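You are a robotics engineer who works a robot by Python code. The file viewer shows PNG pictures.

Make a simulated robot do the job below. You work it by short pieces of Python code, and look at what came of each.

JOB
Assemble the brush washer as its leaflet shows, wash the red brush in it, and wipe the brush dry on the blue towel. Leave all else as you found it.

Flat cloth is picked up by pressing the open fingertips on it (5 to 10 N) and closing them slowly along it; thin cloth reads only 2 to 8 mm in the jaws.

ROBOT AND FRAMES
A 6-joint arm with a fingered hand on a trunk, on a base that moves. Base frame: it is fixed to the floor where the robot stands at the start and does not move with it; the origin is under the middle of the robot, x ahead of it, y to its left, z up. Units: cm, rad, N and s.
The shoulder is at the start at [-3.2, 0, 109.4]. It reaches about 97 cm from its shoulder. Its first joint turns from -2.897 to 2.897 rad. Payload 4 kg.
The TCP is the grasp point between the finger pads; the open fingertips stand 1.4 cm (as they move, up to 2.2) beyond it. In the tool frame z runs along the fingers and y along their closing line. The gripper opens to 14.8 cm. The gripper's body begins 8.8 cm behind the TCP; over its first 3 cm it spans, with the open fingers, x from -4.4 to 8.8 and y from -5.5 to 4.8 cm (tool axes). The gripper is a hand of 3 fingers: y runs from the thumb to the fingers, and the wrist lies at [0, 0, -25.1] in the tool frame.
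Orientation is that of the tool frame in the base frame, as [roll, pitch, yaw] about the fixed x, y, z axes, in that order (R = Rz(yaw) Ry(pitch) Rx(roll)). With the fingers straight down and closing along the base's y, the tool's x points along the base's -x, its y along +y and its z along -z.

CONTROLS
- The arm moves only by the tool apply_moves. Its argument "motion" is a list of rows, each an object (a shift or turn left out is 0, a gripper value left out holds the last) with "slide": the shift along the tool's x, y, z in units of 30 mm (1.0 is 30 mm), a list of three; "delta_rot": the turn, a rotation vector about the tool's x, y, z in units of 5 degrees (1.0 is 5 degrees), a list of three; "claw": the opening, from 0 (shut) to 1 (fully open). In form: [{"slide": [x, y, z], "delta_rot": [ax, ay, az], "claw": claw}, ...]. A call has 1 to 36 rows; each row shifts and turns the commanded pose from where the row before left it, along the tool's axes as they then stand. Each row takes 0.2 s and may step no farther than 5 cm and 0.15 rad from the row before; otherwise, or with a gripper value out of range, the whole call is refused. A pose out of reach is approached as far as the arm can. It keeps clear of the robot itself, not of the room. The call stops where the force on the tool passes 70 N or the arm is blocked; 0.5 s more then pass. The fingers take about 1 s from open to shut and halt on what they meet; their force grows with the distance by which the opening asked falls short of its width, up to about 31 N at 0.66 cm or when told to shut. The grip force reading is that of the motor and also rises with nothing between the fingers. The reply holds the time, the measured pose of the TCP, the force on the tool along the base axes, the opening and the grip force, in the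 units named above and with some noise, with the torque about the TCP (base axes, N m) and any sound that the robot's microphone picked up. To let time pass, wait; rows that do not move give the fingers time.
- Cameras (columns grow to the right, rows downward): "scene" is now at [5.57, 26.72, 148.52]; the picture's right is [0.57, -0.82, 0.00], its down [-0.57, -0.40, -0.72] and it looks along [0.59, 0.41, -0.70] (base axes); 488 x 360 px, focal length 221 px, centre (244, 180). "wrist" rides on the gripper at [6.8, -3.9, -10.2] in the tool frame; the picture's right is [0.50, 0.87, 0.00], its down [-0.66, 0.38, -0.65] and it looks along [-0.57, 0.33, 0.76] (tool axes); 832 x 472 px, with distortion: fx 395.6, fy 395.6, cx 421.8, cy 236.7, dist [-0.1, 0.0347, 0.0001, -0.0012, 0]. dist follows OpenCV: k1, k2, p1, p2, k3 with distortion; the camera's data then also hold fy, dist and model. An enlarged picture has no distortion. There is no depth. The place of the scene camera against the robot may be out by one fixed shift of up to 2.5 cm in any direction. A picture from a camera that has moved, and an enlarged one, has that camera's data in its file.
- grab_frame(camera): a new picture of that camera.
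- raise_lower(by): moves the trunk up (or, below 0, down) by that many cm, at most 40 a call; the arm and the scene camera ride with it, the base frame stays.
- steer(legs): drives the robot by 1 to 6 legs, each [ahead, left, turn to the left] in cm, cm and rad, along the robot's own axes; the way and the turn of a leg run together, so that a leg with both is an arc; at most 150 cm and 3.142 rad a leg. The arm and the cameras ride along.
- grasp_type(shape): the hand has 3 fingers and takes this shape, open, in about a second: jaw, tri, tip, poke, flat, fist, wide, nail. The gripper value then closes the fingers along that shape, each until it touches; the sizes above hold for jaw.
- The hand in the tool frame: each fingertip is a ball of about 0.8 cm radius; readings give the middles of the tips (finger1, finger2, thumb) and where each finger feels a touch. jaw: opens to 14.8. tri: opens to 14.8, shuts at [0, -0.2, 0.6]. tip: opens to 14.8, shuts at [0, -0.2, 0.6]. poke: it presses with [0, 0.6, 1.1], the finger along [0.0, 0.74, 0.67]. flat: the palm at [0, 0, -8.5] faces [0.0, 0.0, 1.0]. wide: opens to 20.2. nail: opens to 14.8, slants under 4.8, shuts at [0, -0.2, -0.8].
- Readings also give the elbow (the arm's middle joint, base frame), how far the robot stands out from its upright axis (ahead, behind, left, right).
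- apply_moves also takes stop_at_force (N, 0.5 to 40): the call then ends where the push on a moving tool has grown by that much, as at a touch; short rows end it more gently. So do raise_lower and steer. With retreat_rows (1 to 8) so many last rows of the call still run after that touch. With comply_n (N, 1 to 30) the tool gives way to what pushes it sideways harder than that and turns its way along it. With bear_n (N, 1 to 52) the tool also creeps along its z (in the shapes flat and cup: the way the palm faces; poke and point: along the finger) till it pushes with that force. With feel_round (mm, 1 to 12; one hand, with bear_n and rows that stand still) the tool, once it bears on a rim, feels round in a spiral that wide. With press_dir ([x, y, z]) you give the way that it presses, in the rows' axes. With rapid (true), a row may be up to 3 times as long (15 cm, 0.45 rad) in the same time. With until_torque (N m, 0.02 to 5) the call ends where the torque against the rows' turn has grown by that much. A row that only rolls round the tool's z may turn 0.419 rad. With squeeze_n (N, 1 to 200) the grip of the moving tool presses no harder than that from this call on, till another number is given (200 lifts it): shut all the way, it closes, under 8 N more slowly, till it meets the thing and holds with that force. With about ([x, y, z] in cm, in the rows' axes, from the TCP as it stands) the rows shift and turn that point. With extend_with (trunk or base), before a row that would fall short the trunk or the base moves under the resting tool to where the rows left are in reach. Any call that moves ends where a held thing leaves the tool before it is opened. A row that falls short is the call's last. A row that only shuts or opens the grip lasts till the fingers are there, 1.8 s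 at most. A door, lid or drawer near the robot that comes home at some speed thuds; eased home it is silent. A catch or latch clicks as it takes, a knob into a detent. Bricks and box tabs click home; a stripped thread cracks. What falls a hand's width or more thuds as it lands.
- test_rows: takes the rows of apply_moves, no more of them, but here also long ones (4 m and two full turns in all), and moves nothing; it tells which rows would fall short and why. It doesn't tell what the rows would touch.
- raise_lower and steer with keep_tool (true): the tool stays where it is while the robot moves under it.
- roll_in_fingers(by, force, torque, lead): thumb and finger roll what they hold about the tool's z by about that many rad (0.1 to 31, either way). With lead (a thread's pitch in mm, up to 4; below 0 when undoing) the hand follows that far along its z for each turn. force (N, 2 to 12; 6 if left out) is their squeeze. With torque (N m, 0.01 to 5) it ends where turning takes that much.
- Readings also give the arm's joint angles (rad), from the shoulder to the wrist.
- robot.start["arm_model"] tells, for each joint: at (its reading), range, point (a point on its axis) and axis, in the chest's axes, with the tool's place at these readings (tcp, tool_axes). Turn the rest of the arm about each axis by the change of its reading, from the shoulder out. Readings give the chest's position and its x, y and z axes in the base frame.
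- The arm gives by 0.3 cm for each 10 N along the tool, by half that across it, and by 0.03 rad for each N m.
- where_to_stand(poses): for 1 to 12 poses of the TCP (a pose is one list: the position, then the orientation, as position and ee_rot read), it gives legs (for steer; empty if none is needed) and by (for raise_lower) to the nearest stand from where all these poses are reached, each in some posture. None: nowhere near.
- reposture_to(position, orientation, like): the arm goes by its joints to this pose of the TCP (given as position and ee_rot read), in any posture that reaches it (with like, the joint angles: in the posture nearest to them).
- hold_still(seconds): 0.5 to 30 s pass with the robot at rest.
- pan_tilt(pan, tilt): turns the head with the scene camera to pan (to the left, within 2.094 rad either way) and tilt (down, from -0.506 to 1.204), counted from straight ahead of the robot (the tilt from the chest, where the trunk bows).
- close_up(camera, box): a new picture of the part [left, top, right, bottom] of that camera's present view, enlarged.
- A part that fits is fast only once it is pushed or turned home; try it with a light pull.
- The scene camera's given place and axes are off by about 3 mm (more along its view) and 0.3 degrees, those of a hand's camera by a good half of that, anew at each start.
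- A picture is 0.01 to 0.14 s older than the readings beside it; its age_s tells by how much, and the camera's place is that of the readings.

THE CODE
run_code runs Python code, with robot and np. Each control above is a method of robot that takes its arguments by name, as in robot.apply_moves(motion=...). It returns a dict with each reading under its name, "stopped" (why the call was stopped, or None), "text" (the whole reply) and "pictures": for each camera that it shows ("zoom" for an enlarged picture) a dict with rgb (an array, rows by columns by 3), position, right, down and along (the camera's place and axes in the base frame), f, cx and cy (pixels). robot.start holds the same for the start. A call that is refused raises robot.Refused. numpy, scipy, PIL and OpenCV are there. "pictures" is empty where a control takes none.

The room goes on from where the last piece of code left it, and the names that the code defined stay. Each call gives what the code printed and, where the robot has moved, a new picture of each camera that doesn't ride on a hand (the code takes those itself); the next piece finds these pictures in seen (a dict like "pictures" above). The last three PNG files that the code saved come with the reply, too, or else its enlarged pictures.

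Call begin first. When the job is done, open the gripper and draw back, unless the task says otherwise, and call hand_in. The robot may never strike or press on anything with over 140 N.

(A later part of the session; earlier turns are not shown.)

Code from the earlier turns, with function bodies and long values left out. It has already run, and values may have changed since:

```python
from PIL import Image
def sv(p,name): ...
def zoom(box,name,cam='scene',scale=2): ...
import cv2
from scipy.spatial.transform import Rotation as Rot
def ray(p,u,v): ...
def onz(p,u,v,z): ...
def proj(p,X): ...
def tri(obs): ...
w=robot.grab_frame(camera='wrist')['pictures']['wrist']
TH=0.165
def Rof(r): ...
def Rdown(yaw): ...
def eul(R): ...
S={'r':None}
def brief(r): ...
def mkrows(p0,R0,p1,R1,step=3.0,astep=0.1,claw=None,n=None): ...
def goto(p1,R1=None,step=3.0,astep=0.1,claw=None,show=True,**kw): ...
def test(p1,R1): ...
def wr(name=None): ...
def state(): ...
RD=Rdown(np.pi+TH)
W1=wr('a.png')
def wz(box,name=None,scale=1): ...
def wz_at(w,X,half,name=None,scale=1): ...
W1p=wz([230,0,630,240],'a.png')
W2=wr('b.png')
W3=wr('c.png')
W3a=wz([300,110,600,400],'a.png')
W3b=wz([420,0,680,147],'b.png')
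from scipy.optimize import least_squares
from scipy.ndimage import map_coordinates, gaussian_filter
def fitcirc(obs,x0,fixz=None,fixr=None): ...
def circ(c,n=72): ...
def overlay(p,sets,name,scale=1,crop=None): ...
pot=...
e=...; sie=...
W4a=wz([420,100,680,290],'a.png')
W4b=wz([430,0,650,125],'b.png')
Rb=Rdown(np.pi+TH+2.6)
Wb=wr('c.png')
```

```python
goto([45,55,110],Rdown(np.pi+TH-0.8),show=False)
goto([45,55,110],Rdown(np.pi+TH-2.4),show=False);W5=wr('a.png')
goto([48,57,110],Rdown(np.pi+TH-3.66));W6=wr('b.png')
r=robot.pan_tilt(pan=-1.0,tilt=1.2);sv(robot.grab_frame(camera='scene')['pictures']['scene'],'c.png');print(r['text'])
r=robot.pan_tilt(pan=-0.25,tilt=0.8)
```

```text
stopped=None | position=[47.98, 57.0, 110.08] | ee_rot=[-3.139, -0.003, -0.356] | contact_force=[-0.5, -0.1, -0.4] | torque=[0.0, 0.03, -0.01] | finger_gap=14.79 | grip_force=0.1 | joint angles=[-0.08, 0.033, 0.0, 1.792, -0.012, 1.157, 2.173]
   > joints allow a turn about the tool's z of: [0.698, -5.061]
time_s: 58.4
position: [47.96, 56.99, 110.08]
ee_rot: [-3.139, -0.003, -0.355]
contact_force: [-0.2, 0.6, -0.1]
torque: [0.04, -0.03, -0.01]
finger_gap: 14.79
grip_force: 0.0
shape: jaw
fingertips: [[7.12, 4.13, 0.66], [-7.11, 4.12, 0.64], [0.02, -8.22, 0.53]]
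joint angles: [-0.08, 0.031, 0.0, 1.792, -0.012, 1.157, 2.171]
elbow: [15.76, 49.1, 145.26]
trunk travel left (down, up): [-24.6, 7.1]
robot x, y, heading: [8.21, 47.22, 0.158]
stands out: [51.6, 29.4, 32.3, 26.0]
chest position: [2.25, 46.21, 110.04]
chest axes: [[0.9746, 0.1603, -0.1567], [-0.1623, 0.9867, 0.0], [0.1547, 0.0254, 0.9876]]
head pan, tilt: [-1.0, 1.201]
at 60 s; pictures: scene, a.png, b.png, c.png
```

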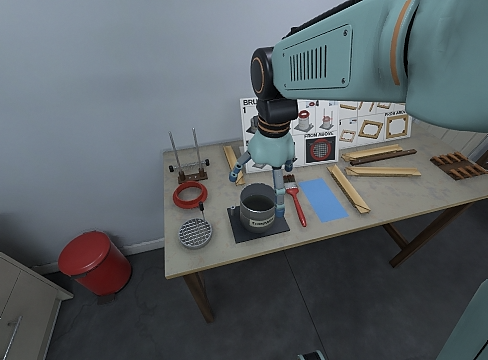

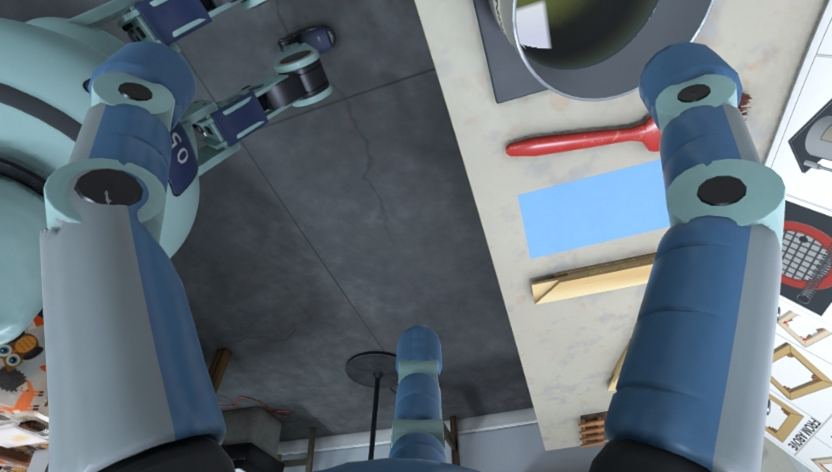

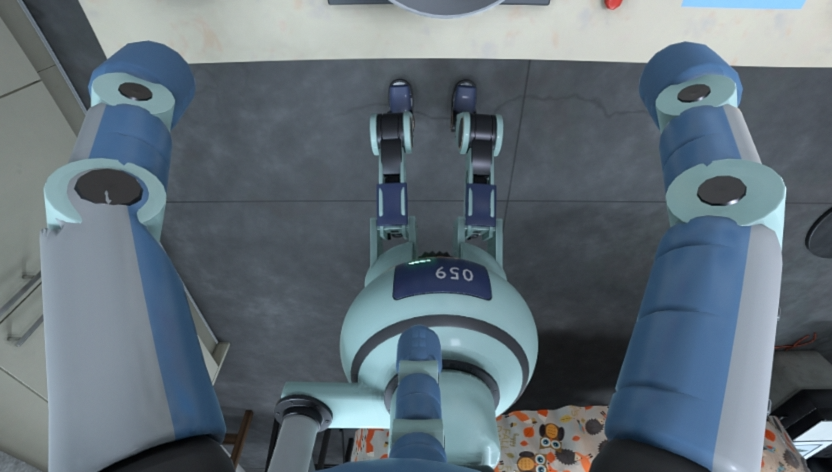

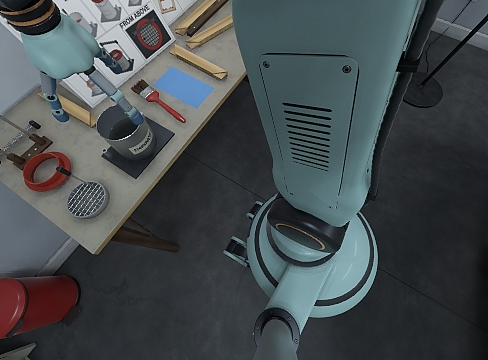

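```python
U=np.array([np.cos(TH),np.sin(TH),0]);V=np.array([-np.sin(TH),np.cos(TH),0]);Zu=np.array([0,0,1.])
def uv(X): X=np.array(X,float);return np.array([X[:2]@U[:2],X[:2]@V[:2]]+list(X[2:]))
def xy(u,v,z): return u*U+v*V+z*Zu
print('robot',uv([8.21,47.22,0]))
for n,o in dict(label=[(W6,455,272),(W2,21,55)],knee=[(W6,481,128),(W5,296,78)],toe=[(W6,464,92),(W5,325,38)],
  rodR=[(W3a,311,396),(W4a,339,438)],rodL=[(W3a,417,435),(W4a,599,419)],
  capR=[(W3a,254.5,210),(W4a,196,246)],holdR=[(W3a,326,192),(W4a,261,139)],holdL=[(W3a,404,230),(W4a,434,122)],
  screw1=[(W3a,355,179),(W4a,308,100)],corner=[(W1,659,156),(Wb,316,258)],cornerB=[(W3a,344,343),(W4a,499,377)]).items():
    X,e=tri(o);print(n,X,uv(X),e)
for q in [(200,63),(640,61)]: print(uv(onz(W6,*q,81.5)))
print(uv(onz(W3a,396,278,84.5)),uv(onz(W4a,495,213,84.5)))
ringtop,e=fitcirc([(W4b,[(249,238),(462,12),(618,165),(405,398),(300,95),(560,310),(585,60),(290,350)]),(W3a,[(393,140),(462,80),(524,122),(450,174)])],[68,82,85,5]);print(ringtop,e)
ringfl,e=fitcirc([(W4b,[(188,215),(370,417),(649,120),(215,95),(245,360),(600,280)]),(W3a,[(375,115),(460,45),(538,100),(455,187)])],[68,82,83,6.5]);print(ringfl,e)
overlay(W4b,[circ(ringtop),circ(ringfl)],'a.png');overlay(W3a,[circ(ringtop),circ(ringfl)],'b.png')
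```

```text
robot [15.854 45.23   0.   ]
label [13.85  46.232 78.626] [21.255 43.329 78.626] [0.213 0.213]
knee [ 5.884 31.298  7.828] [10.945 29.907  7.828] [0.757 0.757]
toe [16.999 39.946  9.264] [23.329 36.611  9.264] [0.083 0.083]
rodR [ 79.744  76.916 105.944] [ 91.295  62.773 105.944] [0.014 0.014]
rodL [ 78.475  84.785 105.846] [ 91.335  70.744 105.846] [0. 0.]
capR [87.558 75.211 84.57 ] [98.722 59.808 84.57 ] [0.029 0.029]
holdR [79.679 76.92  87.206] [91.231 62.788 87.206] [0.099 0.099]
holdL [78.517 84.927 86.631] [91.4   70.877 86.631] [0.014 0.014]
screw1 [79.422 79.789 83.267] [91.449 65.66  83.267] [0.014 0.014]
corner [39.305 87.282 80.7  ] [53.108 79.641 80.7  ] [0.015 0.015]
cornerB [98.343 96.479 82.078] [112.854  79.016  82.078] [0.041 0.041]
[53.159 69.917 81.5  ]
[53.463 27.315 81.5  ]
[98.527 75.516 84.5  ] [98.286 75.507 84.5  ]
[69.1   80.973 86.008  5.024] 0.3519876573270739
[68.972 80.854 84.39   6.51 ] 0.0929647595162641
at 60 s; pictures: a.png, b.png
```

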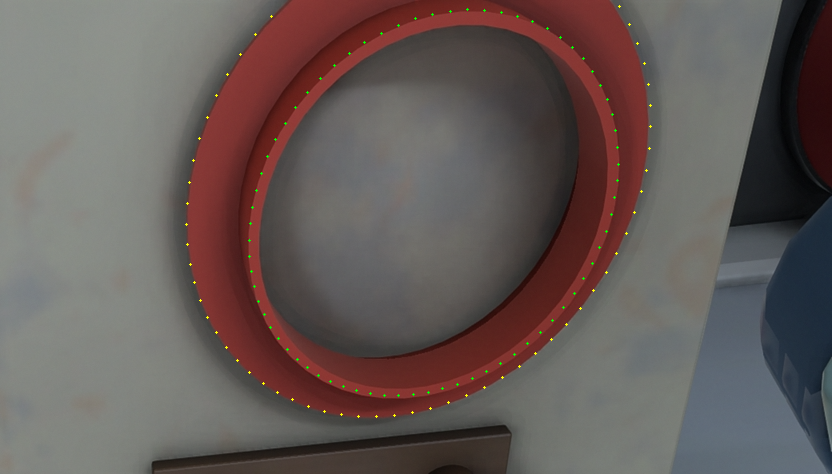

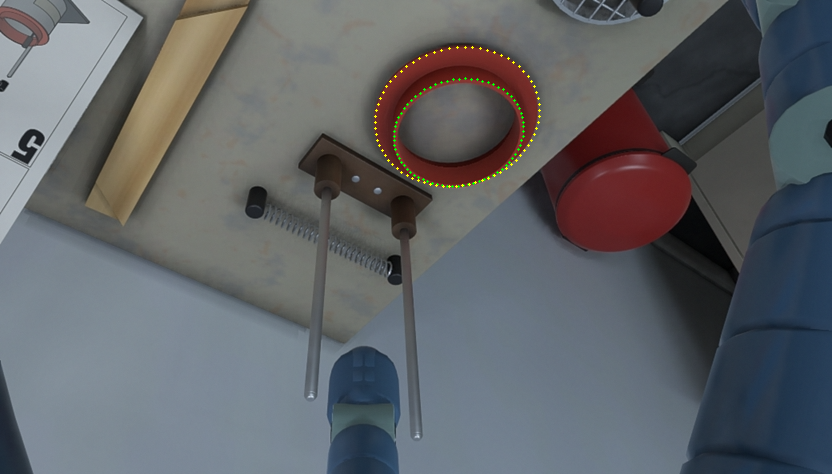

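```python
goto([44,55,112],Rdown(np.pi+TH-1.8),show=False)
goto([42,54,112],RD,show=False)
t=state()['time_s']
for leg in [[0,6,0],[4,0,0],[4,0,0],[4,0,0]]:
    r=robot.steer(legs=[leg]);print(leg,round(r['time_s']-t,2),r['stopped'],uv(r['robot x, y, heading']),r['text'].split('\n')[-1]);t=r['time_s']
print(r['text'])
```

```text
[0, 6, 0] 1.3 None [16.375 50.912  0.164] head pan, tilt: [-0.25, 0.799]
[4, 0, 0] 1.5 None [19.592 51.055  0.162] head pan, tilt: [-0.25, 0.799]
[4, 0, 0] 1.4 None [23.954 51.312  0.162] head pan, tilt: [-0.25, 0.799]
[4, 0, 0] 1.4 None [27.891 51.275  0.163] head pan, tilt: [-0.25, 0.799]
time_s: 75.4
position: [52.84, 62.11, 111.84]
ee_rot: [3.142, -0.003, -2.976]
contact_force: [-0.6, -0.1, -0.2]
torque: [0.01, -0.01, 0.03]
finger_gap: 14.79
grip_force: 0.1
shape: jaw
fingertips: [[7.12, 4.13, 0.66], [-7.11, 4.12, 0.64], [0.02, -8.22, 0.53]]
joint angles: [-0.04, -0.141, 0.0, 1.955, -0.009, 1.175, -1.531]
elbow: [20.26, 55.23, 146.77]
trunk travel left (down, up): [-24.6, 7.1]
robot x, y, heading: [19.09, 55.16, 0.163]
stands out: [42.7, 29.5, 35.1, 26.0]
chest position: [12.93, 54.06, 109.94]
chest axes: [[0.9746, 0.1603, -0.1564], [-0.1623, 0.9867, 0.0], [0.1543, 0.0254, 0.9877]]
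head pan, tilt: [-0.25, 0.799]
at 75 s; pictures: scene
```

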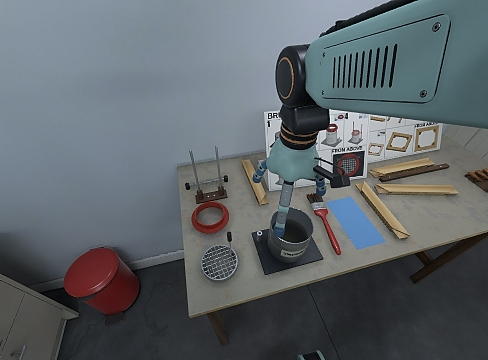

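```python
for leg in [[4,0,0]]:
    r=robot.steer(legs=[leg]);print(leg,round(r['time_s']-t,2),r['stopped'],uv(r['robot x, y, heading']));t=r['time_s']
for X in [xy(91.3,70.8,112),xy(91.3,62.8,112),xy(98.5,67.5,84),xy(98.5,67.5,92)]:
    test(X,RD)
r=robot.pan_tilt(pan=-0.9,tilt=1.2);sv(robot.grab_frame(camera='scene')['pictures']['scene'],'c.png')
r=robot.pan_tilt(pan=-0.3,tilt=0.95)
```

```text
[4, 0, 0] 1.4 None [31.932 51.069  0.163]
every row is in reach
fingertips at the last pose, as now bent (base frame): [[70.8, 87.7, 111.3], [84.8, 90.0, 111.3], [79.8, 76.7, 111.3]]
every row is in reach
fingertips at the last pose, as now bent (base frame): [[72.1, 79.8, 111.3], [86.1, 82.1, 111.3], [81.1, 68.8, 111.3]]
every row is in reach
fingertips at the last pose, as now bent (base frame): [[78.4, 85.6, 83.3], [92.4, 87.9, 83.3], [87.4, 74.6, 83.3]]
every row is in reach
fingertips at the last pose, as now bent (base frame): [[78.4, 85.6, 91.3], [92.4, 87.9, 91.3], [87.4, 74.6, 91.3]]
at 82 s; pictures: scene, c.png
```

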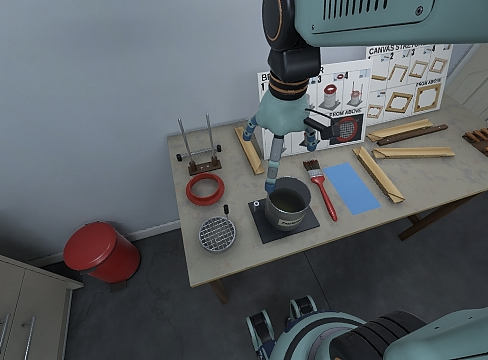

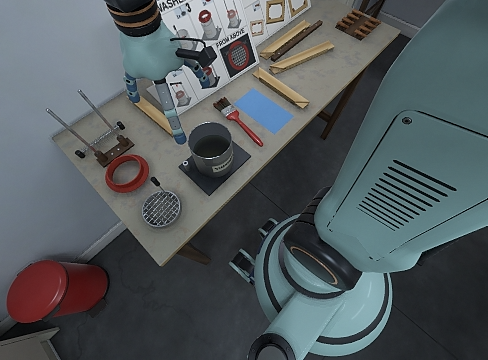

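```python
def claw(c,n=1,**kw):
    r=robot.apply_moves(motion=[{'claw':c}]*n,**kw);S['r']=r;return r
ims=[]
for sh in ['jaw','tri','tip','nail']:
    r=robot.grasp_type(shape=sh);print(sh,r['finger_gap'],r['fingertips'])
    for c in [0.75,0.5,0.3,0.2,0.1,0.05,0]:
        r=claw(c,2);print('  ',c,r['finger_gap'],r['fingertips'],r['grip_force'])
        if c==0.1: ims.append(cv2.resize(np.asarray(wr()['rgb']).astype('uint8'),(624,354)))
Image.fromarray(np.vstack([np.hstack(ims[:2]),np.hstack(ims[2:])])).save('a.png')
r=robot.grasp_type(shape='jaw')
```

```text
jaw 14.79 [[7.12, 4.13, 0.66], [-7.11, 4.12, 0.64], [0.02, -8.22, 0.53]]
   0.75 10.66 [[5.41, 3.07, 0.6], [-5.38, 3.06, 0.57], [0.02, -6.3, 0.63]] 0.2
   0.5 7.29 [[3.77, 2.29, 0.61], [-3.8, 2.22, 0.6], [-0.01, -4.51, 0.56]] 0.0
   0.3 4.37 [[2.5, 1.55, 0.58], [-2.54, 1.52, 0.61], [0.05, -2.96, 0.56]] 0.0
   0.2 2.99 [[1.87, 1.09, 0.63], [-1.85, 1.09, 0.65], [-0.06, -2.28, 0.61]] 0.1
   0.1 1.46 [[1.38, 0.82, 0.6], [-1.28, 0.86, 0.59], [-0.02, -1.63, 0.57]] 0.0
   0.05 0.67 [[0.86, 0.48, 0.59], [-0.82, 0.55, 0.67], [0.0, -1.11, 0.58]] 0.2
   0 0.0 [[0.48, 0.38, 0.47], [-0.44, 0.52, 0.5], [0.0, -0.49, 0.46]] 30.9
tri 13.81 [[6.47, 3.79, 0.76], [-6.59, 3.84, 0.74], [0.02, -7.7, 0.79]]
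   0.75 10.65 [[5.44, 3.08, 0.54], [-5.4, 3.12, 0.58], [-0.05, -6.32, 0.63]] 0.1
   0.5 7.34 [[3.82, 2.29, 0.56], [-3.84, 2.22, 0.65], [0.05, -4.47, 0.61]] 0.1
   0.3 4.27 [[2.57, 1.44, 0.61], [-2.57, 1.47, 0.6], [0.01, -3.05, 0.58]] 0.1
   0.2 2.88 [[1.82, 1.07, 0.49], [-1.76, 0.97, 0.47], [-0.03, -2.25, 0.55]] 0.0
   0.1 1.32 [[1.35, 0.74, 0.58], [-1.25, 0.77, 0.6], [0.05, -1.54, 0.64]] 0.1
   0.05 0.83 [[0.72, 0.3, 0.28], [-0.69, 0.29, 0.41], [-0.05, -0.94, 0.36]] 0.1
   0 0.0 [[0.45, 0.36, 0.58], [-0.52, 0.35, 0.49], [0.02, -0.56, 0.46]] 30.9
tip 13.92 [[6.41, 3.64, 0.9], [-6.27, 3.71, 0.96], [0.04, -7.76, 0.81]]
   0.75 10.55 [[5.31, 3.1, 0.59], [-5.35, 3.03, 0.58], [0.01, -6.27, 0.56]] 0.3
   0.5 7.34 [[3.92, 2.27, 0.62], [-3.8, 2.23, 0.57], [0.0, -4.45, 0.59]] 0.1
   0.3 4.24 [[2.62, 1.49, 0.45], [-2.53, 1.43, 0.58], [0.06, -3.04, 0.56]] 0.0
   0.2 2.84 [[1.86, 1.09, 0.58], [-1.93, 1.11, 0.56], [0.0, -2.34, 0.59]] 0.1
   0.1 1.48 [[0.85, 0.35, 0.24], [-0.96, 0.45, 0.34], [0.02, -1.14, 0.36]] 0.1
   0.05 0.77 [[0.88, 0.57, 0.63], [-1.02, 0.55, 0.6], [-0.05, -1.24, 0.58]] 0.0
   0 0.0 [[0.5, 0.32, 0.53], [-0.51, 0.25, 0.53], [0.0, -0.5, 0.51]] 30.8
nail 14.02 [[6.4, 3.7, 0.88], [-6.36, 3.66, 0.93], [-0.02, -7.61, 0.95]]
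   0.75 10.86 [[5.51, 3.24, 0.58], [-5.5, 3.12, 0.6], [-0.04, -6.28, 0.56]] 0.0
   0.5 7.22 [[3.7, 2.14, 0.61], [-3.68, 2.04, 0.65], [0.02, -4.39, 0.67]] 0.0
   0.3 4.59 [[2.6, 1.54, -0.81], [-2.55, 1.56, -0.78], [0.0, -3.16, -0.84]] 0.1
   0.2 2.92 [[2.01, 1.18, -0.81], [-1.99, 1.05, -0.83], [-0.01, -2.31, -0.86]] 0.1
   0.1 1.18 [[0.81, 0.51, -1.11], [-0.88, 0.41, -1.13], [0.06, -1.18, -1.01]] 0.1
   0.05 0.71 [[0.99, 0.65, -0.76], [-1.04, 0.57, -0.83], [-0.03, -1.12, -0.82]] 0.1
   0 0.0 [[0.47, 0.34, -0.92], [-0.54, 0.42, -0.86], [0.07, -0.47, -0.98]] 31.0
at 123 s; pictures: scene, a.png
```

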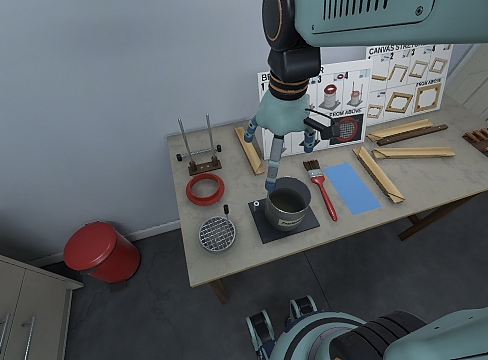

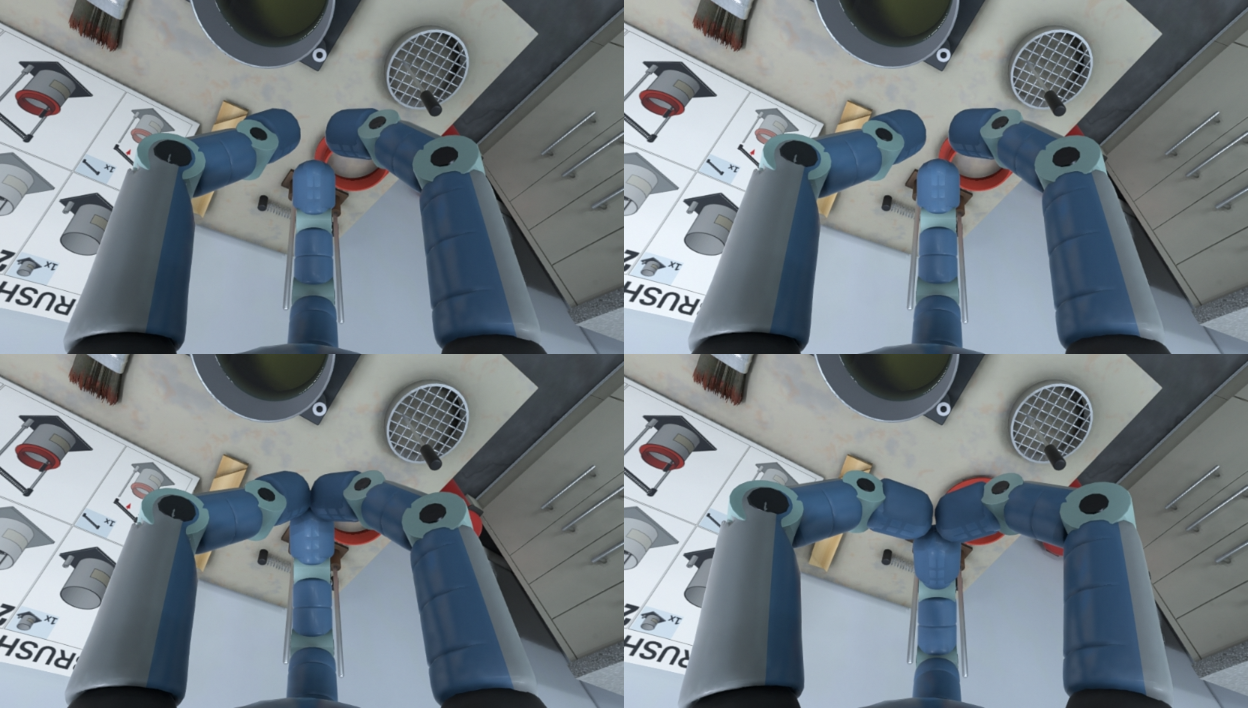

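```python
print(uv([59.277,65.339,86.59]),uv(pot[:3]),uv(onz(W1p,121,263,86.59)))
SL=np.array([59.277,65.339,86.59]);SR=onz(W1p,121,263,86.59)
def Rpsi(psi): return Rdown(np.pi+TH+psi)
def lookdir(psi):
    a=TH+np.radians(30)+psi;return np.array([np.cos(a),np.sin(a),0])
def viewpose(X,psi,z,ang=22):
    # TCP so that X is seen at 'ang' deg from the vertical
    d=(z+10.2-X[2])*np.tan(np.radians(ang))
    p=np.array(X,float)-lookdir(psi)*(d-7.84);p[2]=z;return p
def turn_to(p,psi,**kw):
    r=state();cur=S.get('psi',0.0)
    y=r['ee_rot'][2]-np.pi-TH;cur=cur+(y-cur+np.pi)%(2*np.pi)-np.pi
    n=int(np.ceil(abs(psi-cur)/2.5)) or 1
    p0=np.array(r['position'])
    for i in range(1,n+1):
        r=goto(p0+(np.array(p)-p0)*i/n,Rpsi(cur+(psi-cur)*i/n),astep=kw.get('astep',0.13),step=kw.get('step',3),show=False)
        if r['stopped'] or 'out of reach' in r['text']: brief(r)
    S['psi']=psi;return r
S['psi']=0
CAL=[];ims=[]
for nm,X,psi,z in [('R',SR,0.9,106),('R',SR,0.0,106),('R',SR,-1.0,108),('L',SL,-1.0,106),('L',SL,-2.0,106),('L',SL,-3.0,106),('R',SR,-3.6,106),('R',SR,-4.2,104)]:
    turn_to(viewpose(X,psi,z,20),psi);state()
    w_=wr();z_=wz_at(w_,X,70);CAL.append((nm,w_,z_));ims.append(cv2.resize(np.asarray(z_['rgb']).astype('uint8'),(416,237)))
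Image.fromarray(np.vstack([np.hstack(ims[i:i+2]) for i in range(0,8,2)])).save('a.png')
```

```text
[69.204 54.715 86.59 ] [65.295 46.814 94.596] [69.364 38.979 86.59 ]
at 149 s; pictures: scene, a.png
```

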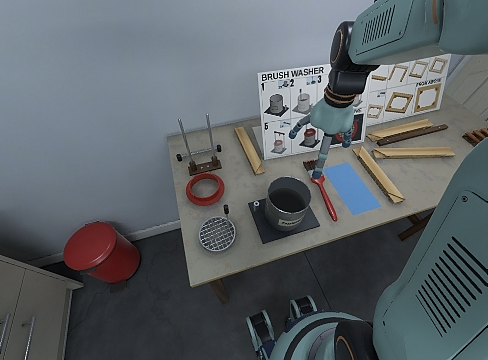

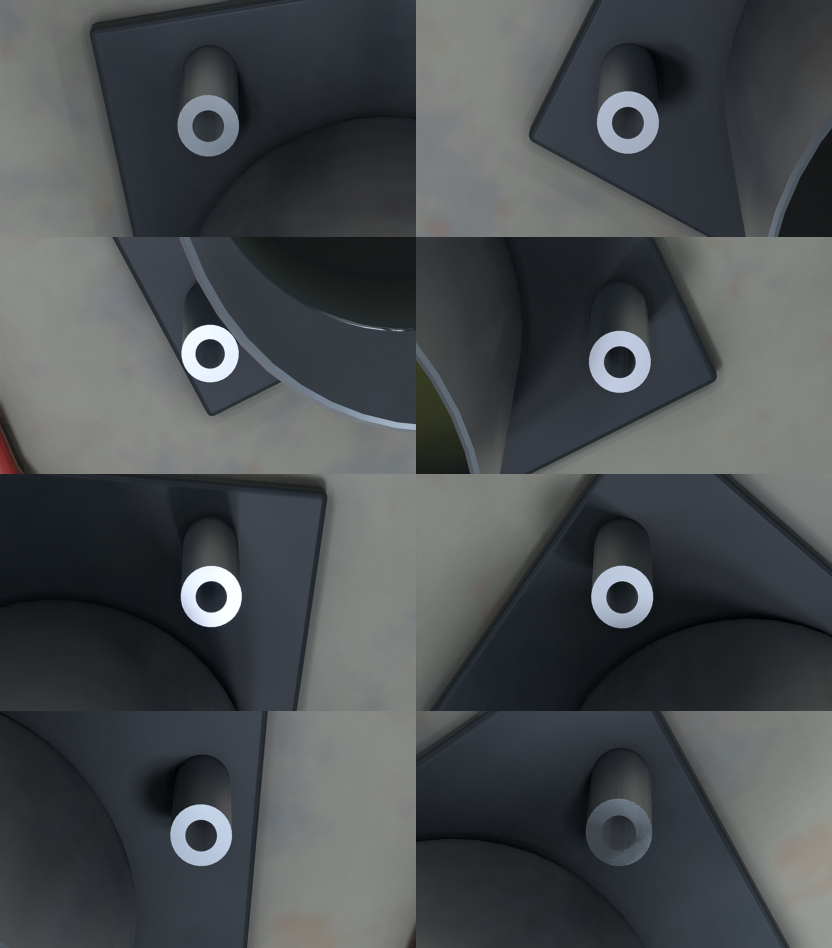

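```python
def hole(z_,u0,v0):
    g=cv2.GaussianBlur(np.asarray(z_['rgb']).astype('float32').mean(2),(0,0),1.5)
    c=np.array([u0,v0],float)
    for it in range(3):
        pts=[]
        for a in np.linspace(0,2*np.pi,48,endpoint=False):
            rr=np.arange(15,48,.25);d=np.array([np.cos(a),np.sin(a)])
            s=map_coordinates(g,[c[1]+rr*d[1],c[0]+rr*d[0]],order=1);k=np.argmax(np.gradient(s));pts.append(c+rr[k]*d)
        el=cv2.fitEllipse(np.array(pts,'float32'));c=np.array(el[0])
    return c,el[1]
g0=[(208,126),(212,123),(210,117),(204,125),(211,123),(206,123),(201,124),(203,121)]
OB=[]
for (nm,w_,z_),g in zip(CAL,g0):
    c,ax=hole(z_,2*g[0],2*g[1]);X=onz(z_,*c,86.59);d=(X-z_['position'])@z_['along']
    print(nm,c,np.array(ax)*d/z_['f'],X);OB.append((nm,z_,c))
print(tri([(z_,*c) for nm,z_,c in OB if nm=='R']));print(tri([(z_,*c) for nm,z_,c in OB if nm=='L']))
```

```text
R [415.965 251.905] [0.822 0.828] [62.075 49.971 86.59 ]
R [423.347 245.408] [0.827 0.834] [61.983 49.9   86.59 ]
R [419.741 233.314] [0.818 0.825] [61.881 49.903 86.59 ]
L [407.112 249.937] [0.822 0.826] [59.335 65.214 86.59 ]
L [422.148 245.343] [0.823 0.825] [59.297 65.329 86.59 ]
L [411.952 246.365] [0.828 0.838] [59.183 65.392 86.59 ]
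R [401.911 248.844] [0.821 0.828] [61.887 50.07  86.59 ]
R [405.652 243.539] [0.823 0.862] [62.083 49.974 86.59 ]
(array([61.984, 49.972, 86.516]), array([0.095, 0.059, 0.108, 0.15 , 0.074]))
(array([59.259, 65.344, 86.729]), array([0.116, 0.04 , 0.094]))
at 149 s; pictures: none, as the robot has not moved
```

```python
CC=np.zeros(6)
def corr(p,c=None):
    c=CC if c is None else c
    B=np.stack([p['right'],p['down'],p['along']],1).astype(float)
    u_,s_,vt=np.linalg.svd(B);B=u_@vt
    q=dict(p);q['position']=np.array(p['position'])+B@c[:3];B2=B@Rot.from_rotvec(c[3:]).as_matrix()
    q['right'],q['down'],q['along']=B2.T;return q
EX=[('L',W2,(453.5,122.5),.5),('L',W3b,(108,146),.7),('R',W1p,(121,263),.7)]
def res(x):
    o=[]
    for nm,z_,c,wt in [(a,b,c,1) for a,b,c in OB]+EX:
        X=x[6:9] if nm=='L' else x[9:12]
        oo,d=ray(corr(z_,x[:6]),*c);e=(X-oo)-d*((X-oo)@d);o+=list(e/0.03*wt)
    return o+list(x[:3]/0.13)+list(x[3:6]/0.002)+[(x[8]-x[11])/0.02]
s=least_squares(res,np.r_[np.zeros(6),SL,SR]);print(s.x,np.array(res(s.x))[:-7].reshape(-1,3)*0.03)
print(np.sqrt(np.diag(np.linalg.inv(s.jac.T@s.jac))))
CC=s.x[:6];SL=s.x[6:9];SR=s.x[9:12];print(np.linalg.norm(SL-SR),uv(SL),uv(SR))
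```

```text
[ 0.101  0.057  0.015 -0.    -0.    -0.001 59.32  65.341 86.786 61.956 49.961 86.77 ] [[-0.033 -0.01  -0.004]
 [ 0.021 -0.01   0.004]
 [ 0.036 -0.018  0.014]
 [-0.032  0.046 -0.016]
 [-0.057 -0.01  -0.002]
 [ 0.07   0.001 -0.017]
 [ 0.046 -0.025 -0.015]
 [-0.076  0.061  0.033]
 [ 0.008 -0.017  0.008]
 [ 0.022 -0.041 -0.007]
 [ 0.008  0.003  0.005]]
[0.051 0.096 0.106 0.002 0.002 0.002 0.017 0.017 0.173 0.014 0.014 0.172]
15.604739946585399 [69.247 54.71  86.786] [69.32  39.106 86.77 ]
at 149 s; pictures: none, as the robot has not moved
```

```python
def wrc(name=None): return corr(wr(name))
def zat(X,half,name=None,scale=1):
    w_=wr();return corr(wz_at(w_,X,half,name,scale))
POTV=[];SV=[]
PC=pot[:3].copy();KN=np.array([53.63,74.53,97.38])
for psi in [-3.2,-1.9]:
    turn_to(viewpose(PC,psi,112,27),psi);state();POTV.append(zat(PC,190))
psi=-1.9;turn_to(viewpose(KN,psi,112,27),psi);state();SV.append(zat(KN-[0,0,6],200))
psi=-0.4;turn_to(viewpose(KN,psi,110,28),psi);state();SV.append(zat(KN-[0,0,6],200))
turn_to(viewpose(PC,psi,112,27),psi);state();POTV.append(zat(PC,190))
psi=1.15;turn_to(viewpose(PC,psi,112,27),psi);state();POTV.append(zat(PC,190))
turn_to(viewpose(KN,psi,110,28),psi);state();SV.append(zat(KN-[0,0,6],200))
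def sheet(ps,name,cols=2,sc=1):
    ims=[np.asarray(p['rgb']).astype('uint8') for p in ps];h=min(i.shape[0] for i in ims);ims=[i[:h] for i in ims]
    while len(ims)%cols: ims.append(ims[0]*0)
    im=np.vstack([np.hstack(ims[i:i+cols]) for i in range(0,len(ims),cols)])
    if sc!=1: im=cv2.resize(im,None,fx=sc,fy=sc,interpolation=cv2.INTER_AREA)
    Image.fromarray(im).save(name)
sheet(POTV,'a.png',2,0.75);sheet(SV,'b.png',1)
```

```text
at 175 s; pictures: scene, a.png, b.png
```

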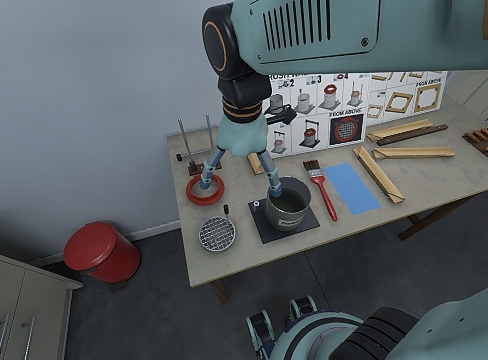

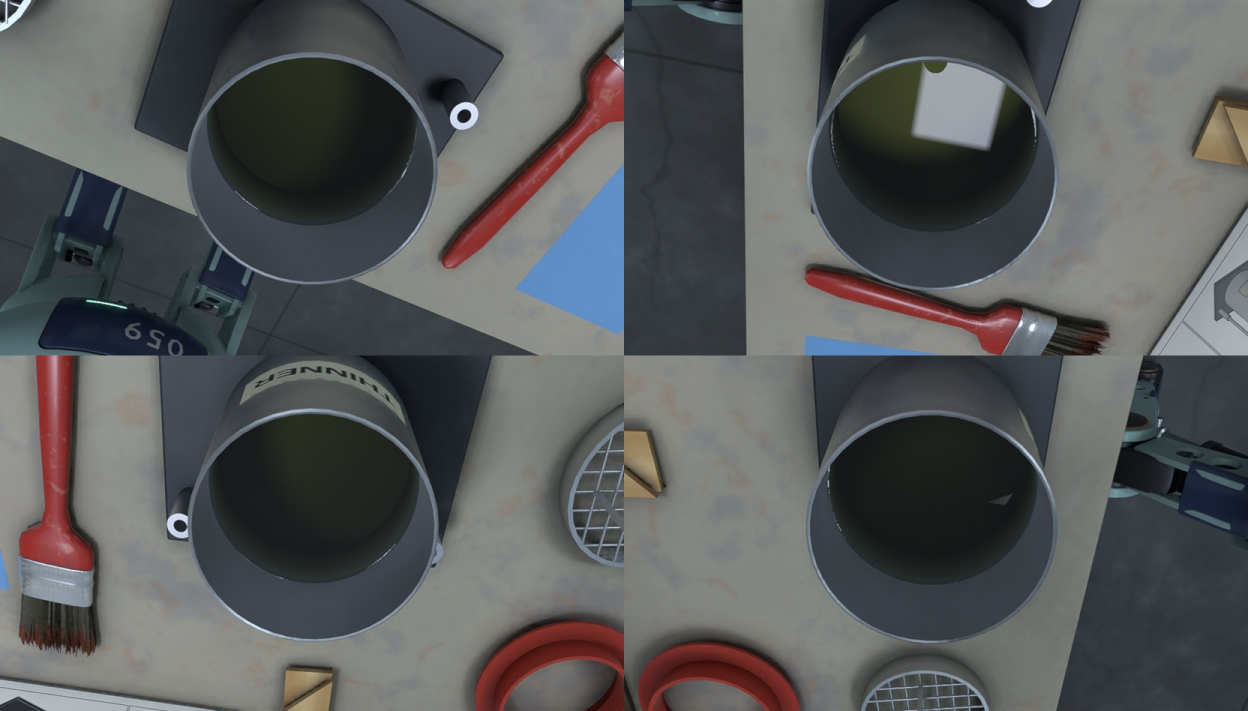

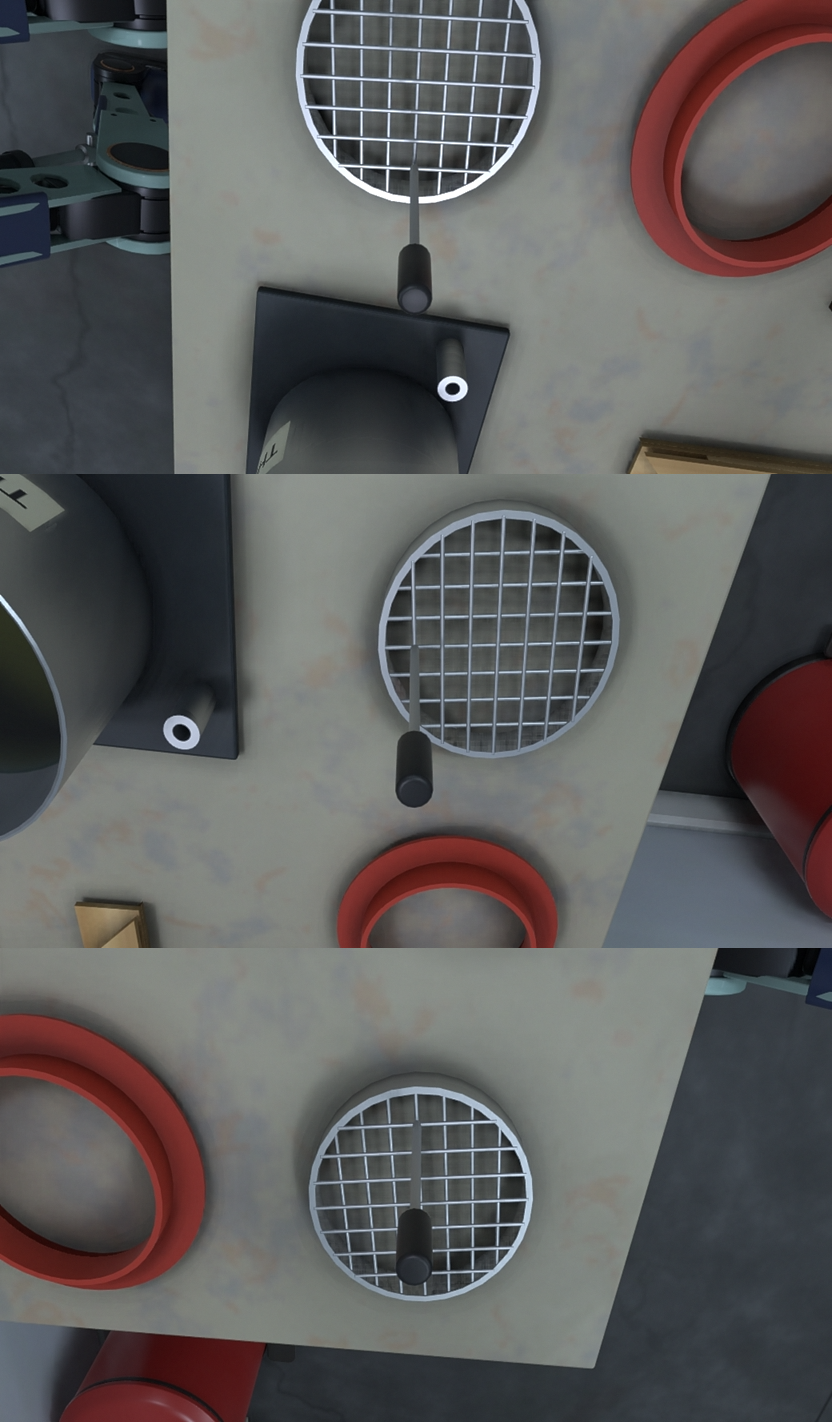

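```python
def edgepts(p,c,mode='peak',win=0.3,n=60,chan=None,sign=0,arc=None):
    im=np.asarray(p['rgb']).astype('float32');g=im.mean(2) if chan is None else chan(im)
    g=cv2.GaussianBlur(g,(0,0),1.0);out=[]
    for a in (np.linspace(0,2*np.pi,n,endpoint=False) if arc is None else np.linspace(*arc,n)):
        rr=c[3]+np.linspace(-win,win,61)
        X=np.stack([c[0]+rr*np.cos(a),c[1]+rr*np.sin(a),np.full(61,c[2])],1);q=proj(p,X)
        if q.min()<2 or q[:,0].max()>g.shape[1]-3 or q[:,1].max()>g.shape[0]-3: continue
        s=map_coordinates(g,[q[:,1],q[:,0]],order=1)
        if mode=='peak': sc=s
        else:
            d=np.gradient(s);sc=np.abs(d) if sign==0 else sign*d
        k=np.argmax(sc)
        if 2<k<58: out.append(q[k])
    return out
def refine(ps,c,it=2,fixz=None,fixr=None,**kw):
    for i in range(it):
        c,e=fitcirc([(p,edgepts(p,c,**kw)) for p in ps],c,fixz=fixz,fixr=fixr)
    return c,e
pin,e=refine(POTV,[56.718,56.903,94.6,5.8],mode='edge',sign=1,win=0.2);print('pot inner',pin,e)
pout,e=refine(POTV,[pin[0],pin[1],pin[2],6.0],mode='edge',sign=-1,win=0.15);print('pot outer',pout,e)
so,e=refine(SV,sie,mode='edge',sign=-1,win=0.25);print('sieve',so,e)
KN,e=tri([(SV[0],414.5,297),(SV[1],414,791-474),(SV[2],414,1269-948)]);print(KN,e)
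B,e=tri([(SV[0],415,141),(SV[1],415,646-474),(SV[2],417,1123-948)]);print('stem foot',B,e)
print('knob bottom',tri([(SV[0],414.5,257),(SV[1],414,746-474),(SV[2],414,1224-948)]))
print('knob dia',34*((KN-SV[1]['position'])@SV[1]['along'])/SV[1]['f'])
for z in [86,87,88,89,90]:
    X=onz(POTV[2],316/.75,(582-355.5)/.75,z);print(z,np.hypot(*(X-pin[:3])[:2]))
print('table corner',tri([(SV[2],594,1367-948),(corr(W1),659,156),(corr(Wb),316,258)]))
print('plate',tri([(SV[0],509,328),(SV[1],237,758-474),(POTV[0],0,0)][:2]))
overlay(POTV[2],[circ(pin),circ(pout)],'a.png');overlay(SV[1],[circ(so),[KN,B]],'b.png')
```

```text
pot inner [56.744 56.924 94.745  5.798] 0.06955916596285291
pot outer [56.739 56.938 94.644  5.991] 0.05845912731090798
sieve [52.479 78.135 84.156  5.389] 0.04224843543878076
[53.621 74.589 97.442] [0.054 0.062 0.062]
stem foot [53.646 75.013 82.562] [0.381 0.5   0.208]
knob bottom (array([53.635, 74.594, 94.15 ]), array([0.047, 0.053, 0.049]))
knob dia 1.097840251357813
86 7.356589741705421
87 6.771078206997993
88 6.185632940510882
89 5.600274725057305
90 5.015034042699057
table corner (array([39.349, 86.352, 81.76 ]), array([0.043, 0.069, 0.092]))
plate (array([62.266, 67.482, 82.098]), array([0.09, 0.09]))
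at 175 s; pictures: a.png, b.png
```

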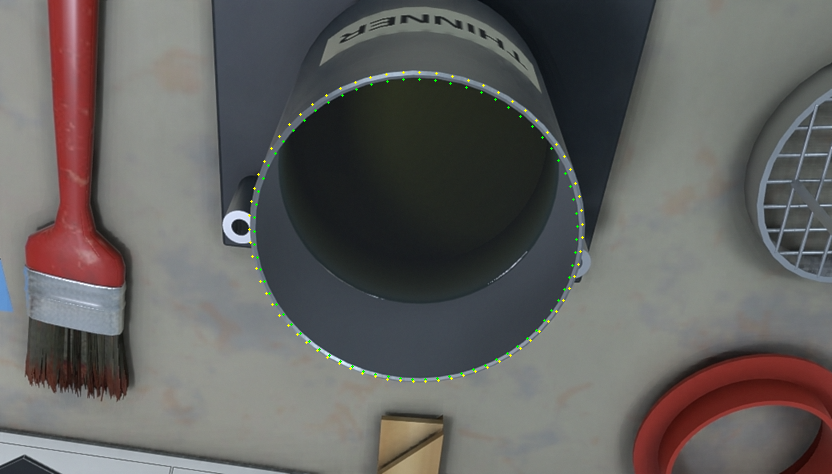

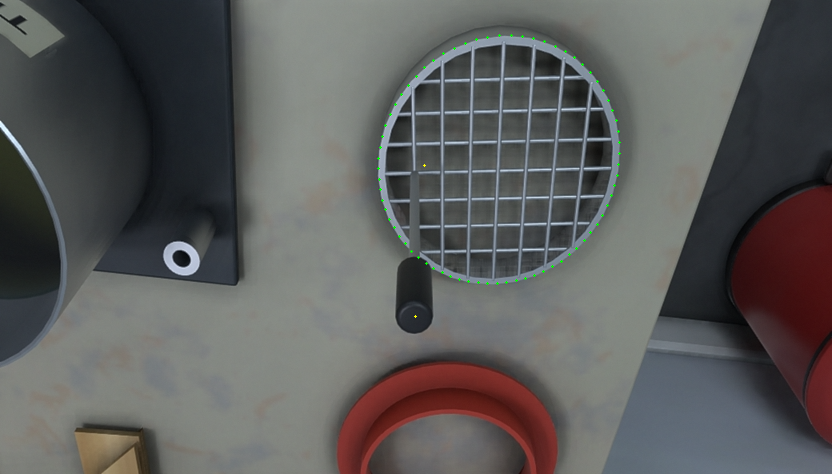

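```python
PC=np.array([56.742,56.93,94.7]);KN=np.array([53.625,74.59,97.44]);SC=so[:3].copy()
def fine(p,R=None,n=3,tol=0.04,**kw):
    # iterate small corrections to land on p
    for i in range(n):
        r=state();Rt=Rof(r) if R is None else R
        e=np.array(p)-r['position'];a=Rot.from_matrix(Rof(r).T@Rt).magnitude()
        if np.linalg.norm(e)<tol and a<0.003: break
        r=robot.apply_moves(motion=mkrows(r['position'],Rof(r),p,Rt,step=1.0),**kw)
    r=state();return r
claw(0.27,2)
psi=1.19
turn_to([KN[0],KN[1],102],psi)
r=goto([KN[0],KN[1],96.4],Rpsi(psi),step=1,stop_at_force=4)
r=fine([KN[0],KN[1],96.4],Rpsi(psi));brief(r)
w_=wrc('a.png')
```

```text
stopped=None | position=[53.52, 74.48, 96.38] | ee_rot=[-3.139, -0.003, -1.785] | contact_force=[0.8, 0.1, -0.1] | torque=[-0.04, 0.0, 0.01] | finger_gap=4.01 | grip_force=0.1 | joint angles=[-0.38, 0.105, 0.0, 2.161, -0.093, 0.735, -2.318]
   > joints allow a turn about the tool's z of: [5.236, -0.698]
stopped=None | position=[53.65, 74.69, 96.48] | ee_rot=[3.137, -0.002, -1.787] | contact_force=[0.6, -0.2, -0.3] | torque=[0.0, 0.04, -0.03] | finger_gap=4.01 | grip_force=0.1 | joint angles=[-0.379, 0.106, 0.0, 2.159, -0.084, 0.737, -2.323]
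   > mean force: [-0.21, 0.21, -0.18]
at 187 s; pictures: scene, a.png
```

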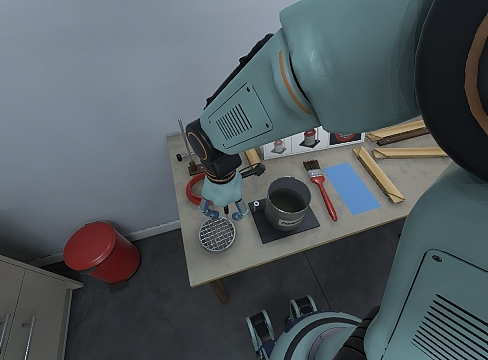

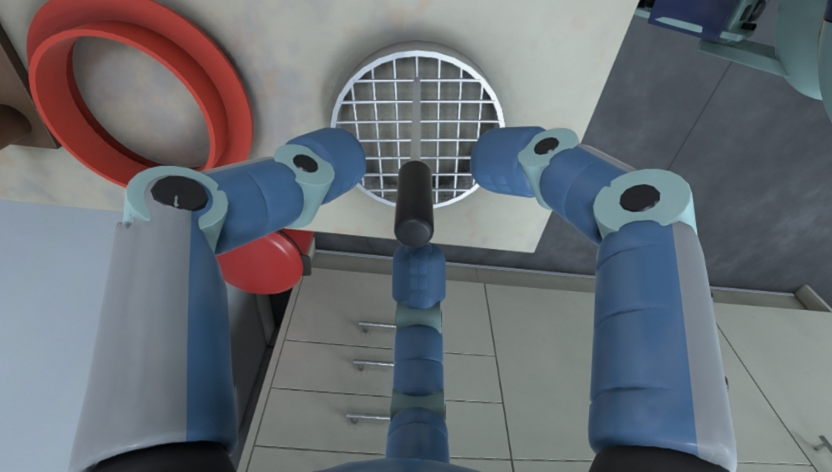

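```python
r=robot.apply_moves(motion=[{'claw':c} for c in [0.22,0.17,0.13,0.10,0.07,0.03,0,0]]);brief(r);print(r['fingertips'])
p0=np.array(r['position'])
r=goto(p0+[0,0,3],step=0.7);r=state();brief(r);print(r['fingertips'])
z_=zat(SC+[0,0,3],170,'a.png')
c=SC+[0,0,3];overlay(z_,[circ([*c,5.39])],'a.png')
sv(robot.close_up(camera='scene',box=[180,190,260,260])['pictures']['zoom'],'b.png')
```

```text
stopped=None | position=[53.66, 74.69, 96.47] | ee_rot=[3.139, -0.002, -1.787] | contact_force=[-0.7, -0.4, -0.7] | torque=[0.0, -0.04, 0.0] | finger_gap=2.42 | grip_force=30.8 | joint angles=[-0.379, 0.106, 0.0, 2.159, -0.084, 0.735, -2.321]
   > mean force: [0.06, 0.09, -0.01]
   > touch: [[0.34, 0.11, 0.1], [-0.4, 0.11, 0.13], [-0.01, -0.9, 0.18]]
   > joints allow a turn about the tool's z of: [5.236, -0.698]
[[0.68, 0.63, 0.06], [-0.71, 0.49, 0.15], [0.05, -1.41, 0.24]]
stopped=stopped in row 5: the held thing left the tool; the commanded pose is now the measured one | position=[53.59, 74.59, 98.62] | ee_rot=[3.137, -0.002, -1.787] | contact_force=[-0.3, -0.8, -0.4] | torque=[0.01, 0.01, -0.02] | finger_gap=0.51 | grip_force=0.0 | joint angles=[-0.382, 0.066, 0.0, 2.135, -0.079, 0.801, -2.328]
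   > joints allow a turn about the tool's z of: [5.236, -0.698]
   > stopped in row 5: the held thing left the tool; the commanded pose is now the measured one
stopped=None | position=[53.57, 74.58, 98.64] | ee_rot=[3.137, -0.002, -1.787] | contact_force=[-0.3, 0.5, -0.1] | torque=[0.01, 0.03, 0.02] | finger_gap=0.01 | grip_force=31.4 | joint angles=[-0.382, 0.066, 0.0, 2.135, -0.079, 0.801, -2.328]
   > mean force: [0.03, 0.16, -0.2]
[[0.51, 0.29, 0.58], [-0.55, 0.31, 0.57], [0.04, -0.67, 0.65]]
at 192 s; pictures: scene, a.png, b.png
```

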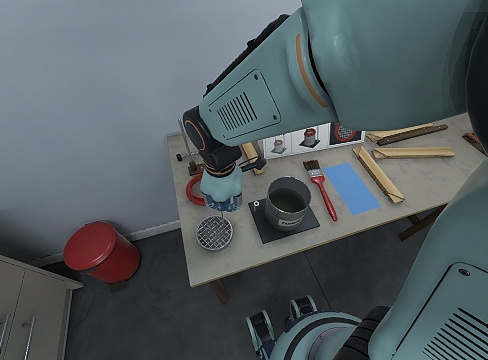

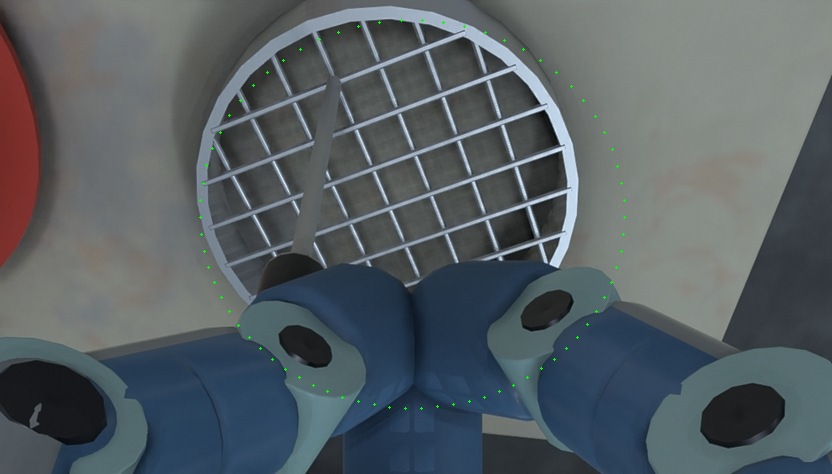

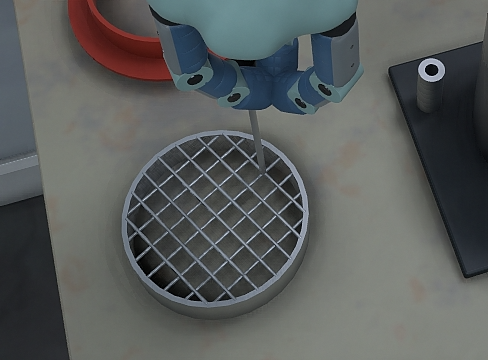

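```python
r=state();p0=np.array(r['position'])
goto(p0+[0,0,5],step=1,show=False);claw(1,3)
def sieve_views(KN,psis=(1.15,-0.4)):
    out=[]
    for psi in psis:
        turn_to(viewpose(KN,psi,106,30),psi);state();out.append(zat(KN-[0,0,6],200))
    return out
SV=sieve_views(KN+[1.5,0.5,0],(-0.4,1.15));sheet(SV,'a.png',1)
```

```text
at 205 s; pictures: scene, a.png
```

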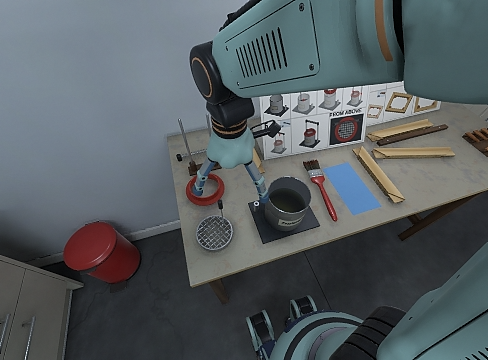

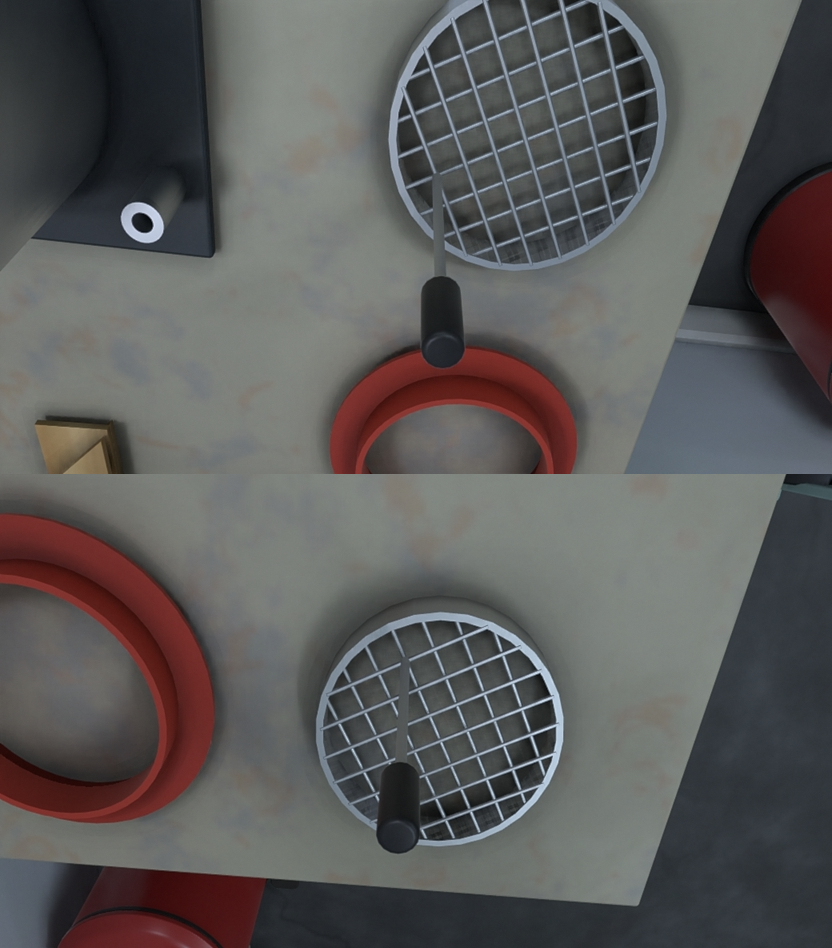

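```python
KN,e=tri([(SV[0],443,349),(SV[1],397.5,836-474)]);print(KN,e)
c,e=fitcirc([(SV[1],[(316,728-474),(440,612-474),(564,725-474),(445,846-474)])],[53,79,84.15,5.4],fixz=84.15);so,e=refine(SV,c,mode='edge',sign=-1,win=0.25);print(so,e)
d=so[:2]-KN[:2];print(d,np.linalg.norm(d),np.degrees(np.arctan2(d[1],d[0])))
robot.grasp_type(shape='tri');claw(0.25,3)
psi=1.19
turn_to([KN[0],KN[1],102],psi)
r=goto([KN[0],KN[1],96.2],Rpsi(psi),step=1,stop_at_force=4,show=False)
r=fine([KN[0],KN[1],96.2],Rpsi(psi));brief(r)
def tips(r): print('   tips',r['fingertips'],'gap',r['finger_gap'],'F',r['grip_force'],[l for l in r['text'].split('\n') if l.startswith('touch')])
r=robot.apply_moves(motion=[{'claw':0.0}]*3,squeeze_n=6);tips(r)
r=state();tips(r);wz([300,80,540,260],'a.png')
r=robot.apply_moves(motion=[{'claw':0.0}]*3,squeeze_n=12);tips(r)
r=state();tips(r);wz([300,80,540,260],'b.png')
```

```text
[55.272 76.05  97.245] [0.012 0.012]
[52.933 79.023 83.756  5.459] 0.020707386307064854
[-2.338  2.973] 3.782725878655392 128.1841923391987
stopped=None | position=[55.15, 76.08, 96.22] | ee_rot=[3.139, 0.01, -1.788] | contact_force=[-0.5, 0.1, -0.6] | torque=[0.02, -0.02, -0.01] | finger_gap=3.7 | grip_force=0.1 | joint angles=[-0.387, 0.15, 0.0, 2.098, -0.075, 0.747, -2.321]
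   > mean force: [-0.07, -0.14, -0.23]
   tips [[1.3, 0.69, 0.63], [-1.02, 0.62, 0.56], [0.01, -0.98, 0.54]] gap 0.68 F 5.6 ['touch: [[0.65, 0.66, 0.61], [-0.39, 0.56, 0.57], [0.05, -0.29, 0.66]]']
   tips [[1.3, 0.69, 0.63], [-1.0, 0.61, 0.51], [0.04, -0.85, 0.51]] gap 0.83 F 5.8 ['touch: [[0.72, 0.55, 0.66], [-0.39, 0.47, 0.55], [0.0, -0.32, 0.52]]']
   tips [[1.22, 0.67, 0.51], [-1.0, 0.61, 0.51], [-0.02, -0.72, 0.53]] gap 0.73 F 11.8 ['touch: [[0.75, 0.58, 0.54], [-0.38, 0.47, 0.5], [-0.04, -0.16, 0.54]]']
   tips [[1.22, 0.67, 0.51], [-1.0, 0.61, 0.51], [-0.02, -0.72, 0.53]] gap 0.73 F 11.9 ['touch: [[0.66, 0.56, 0.43], [-0.44, 0.56, 0.56], [-0.03, -0.25, 0.54]]']
at 221 s; pictures: scene, a.png, b.png
```

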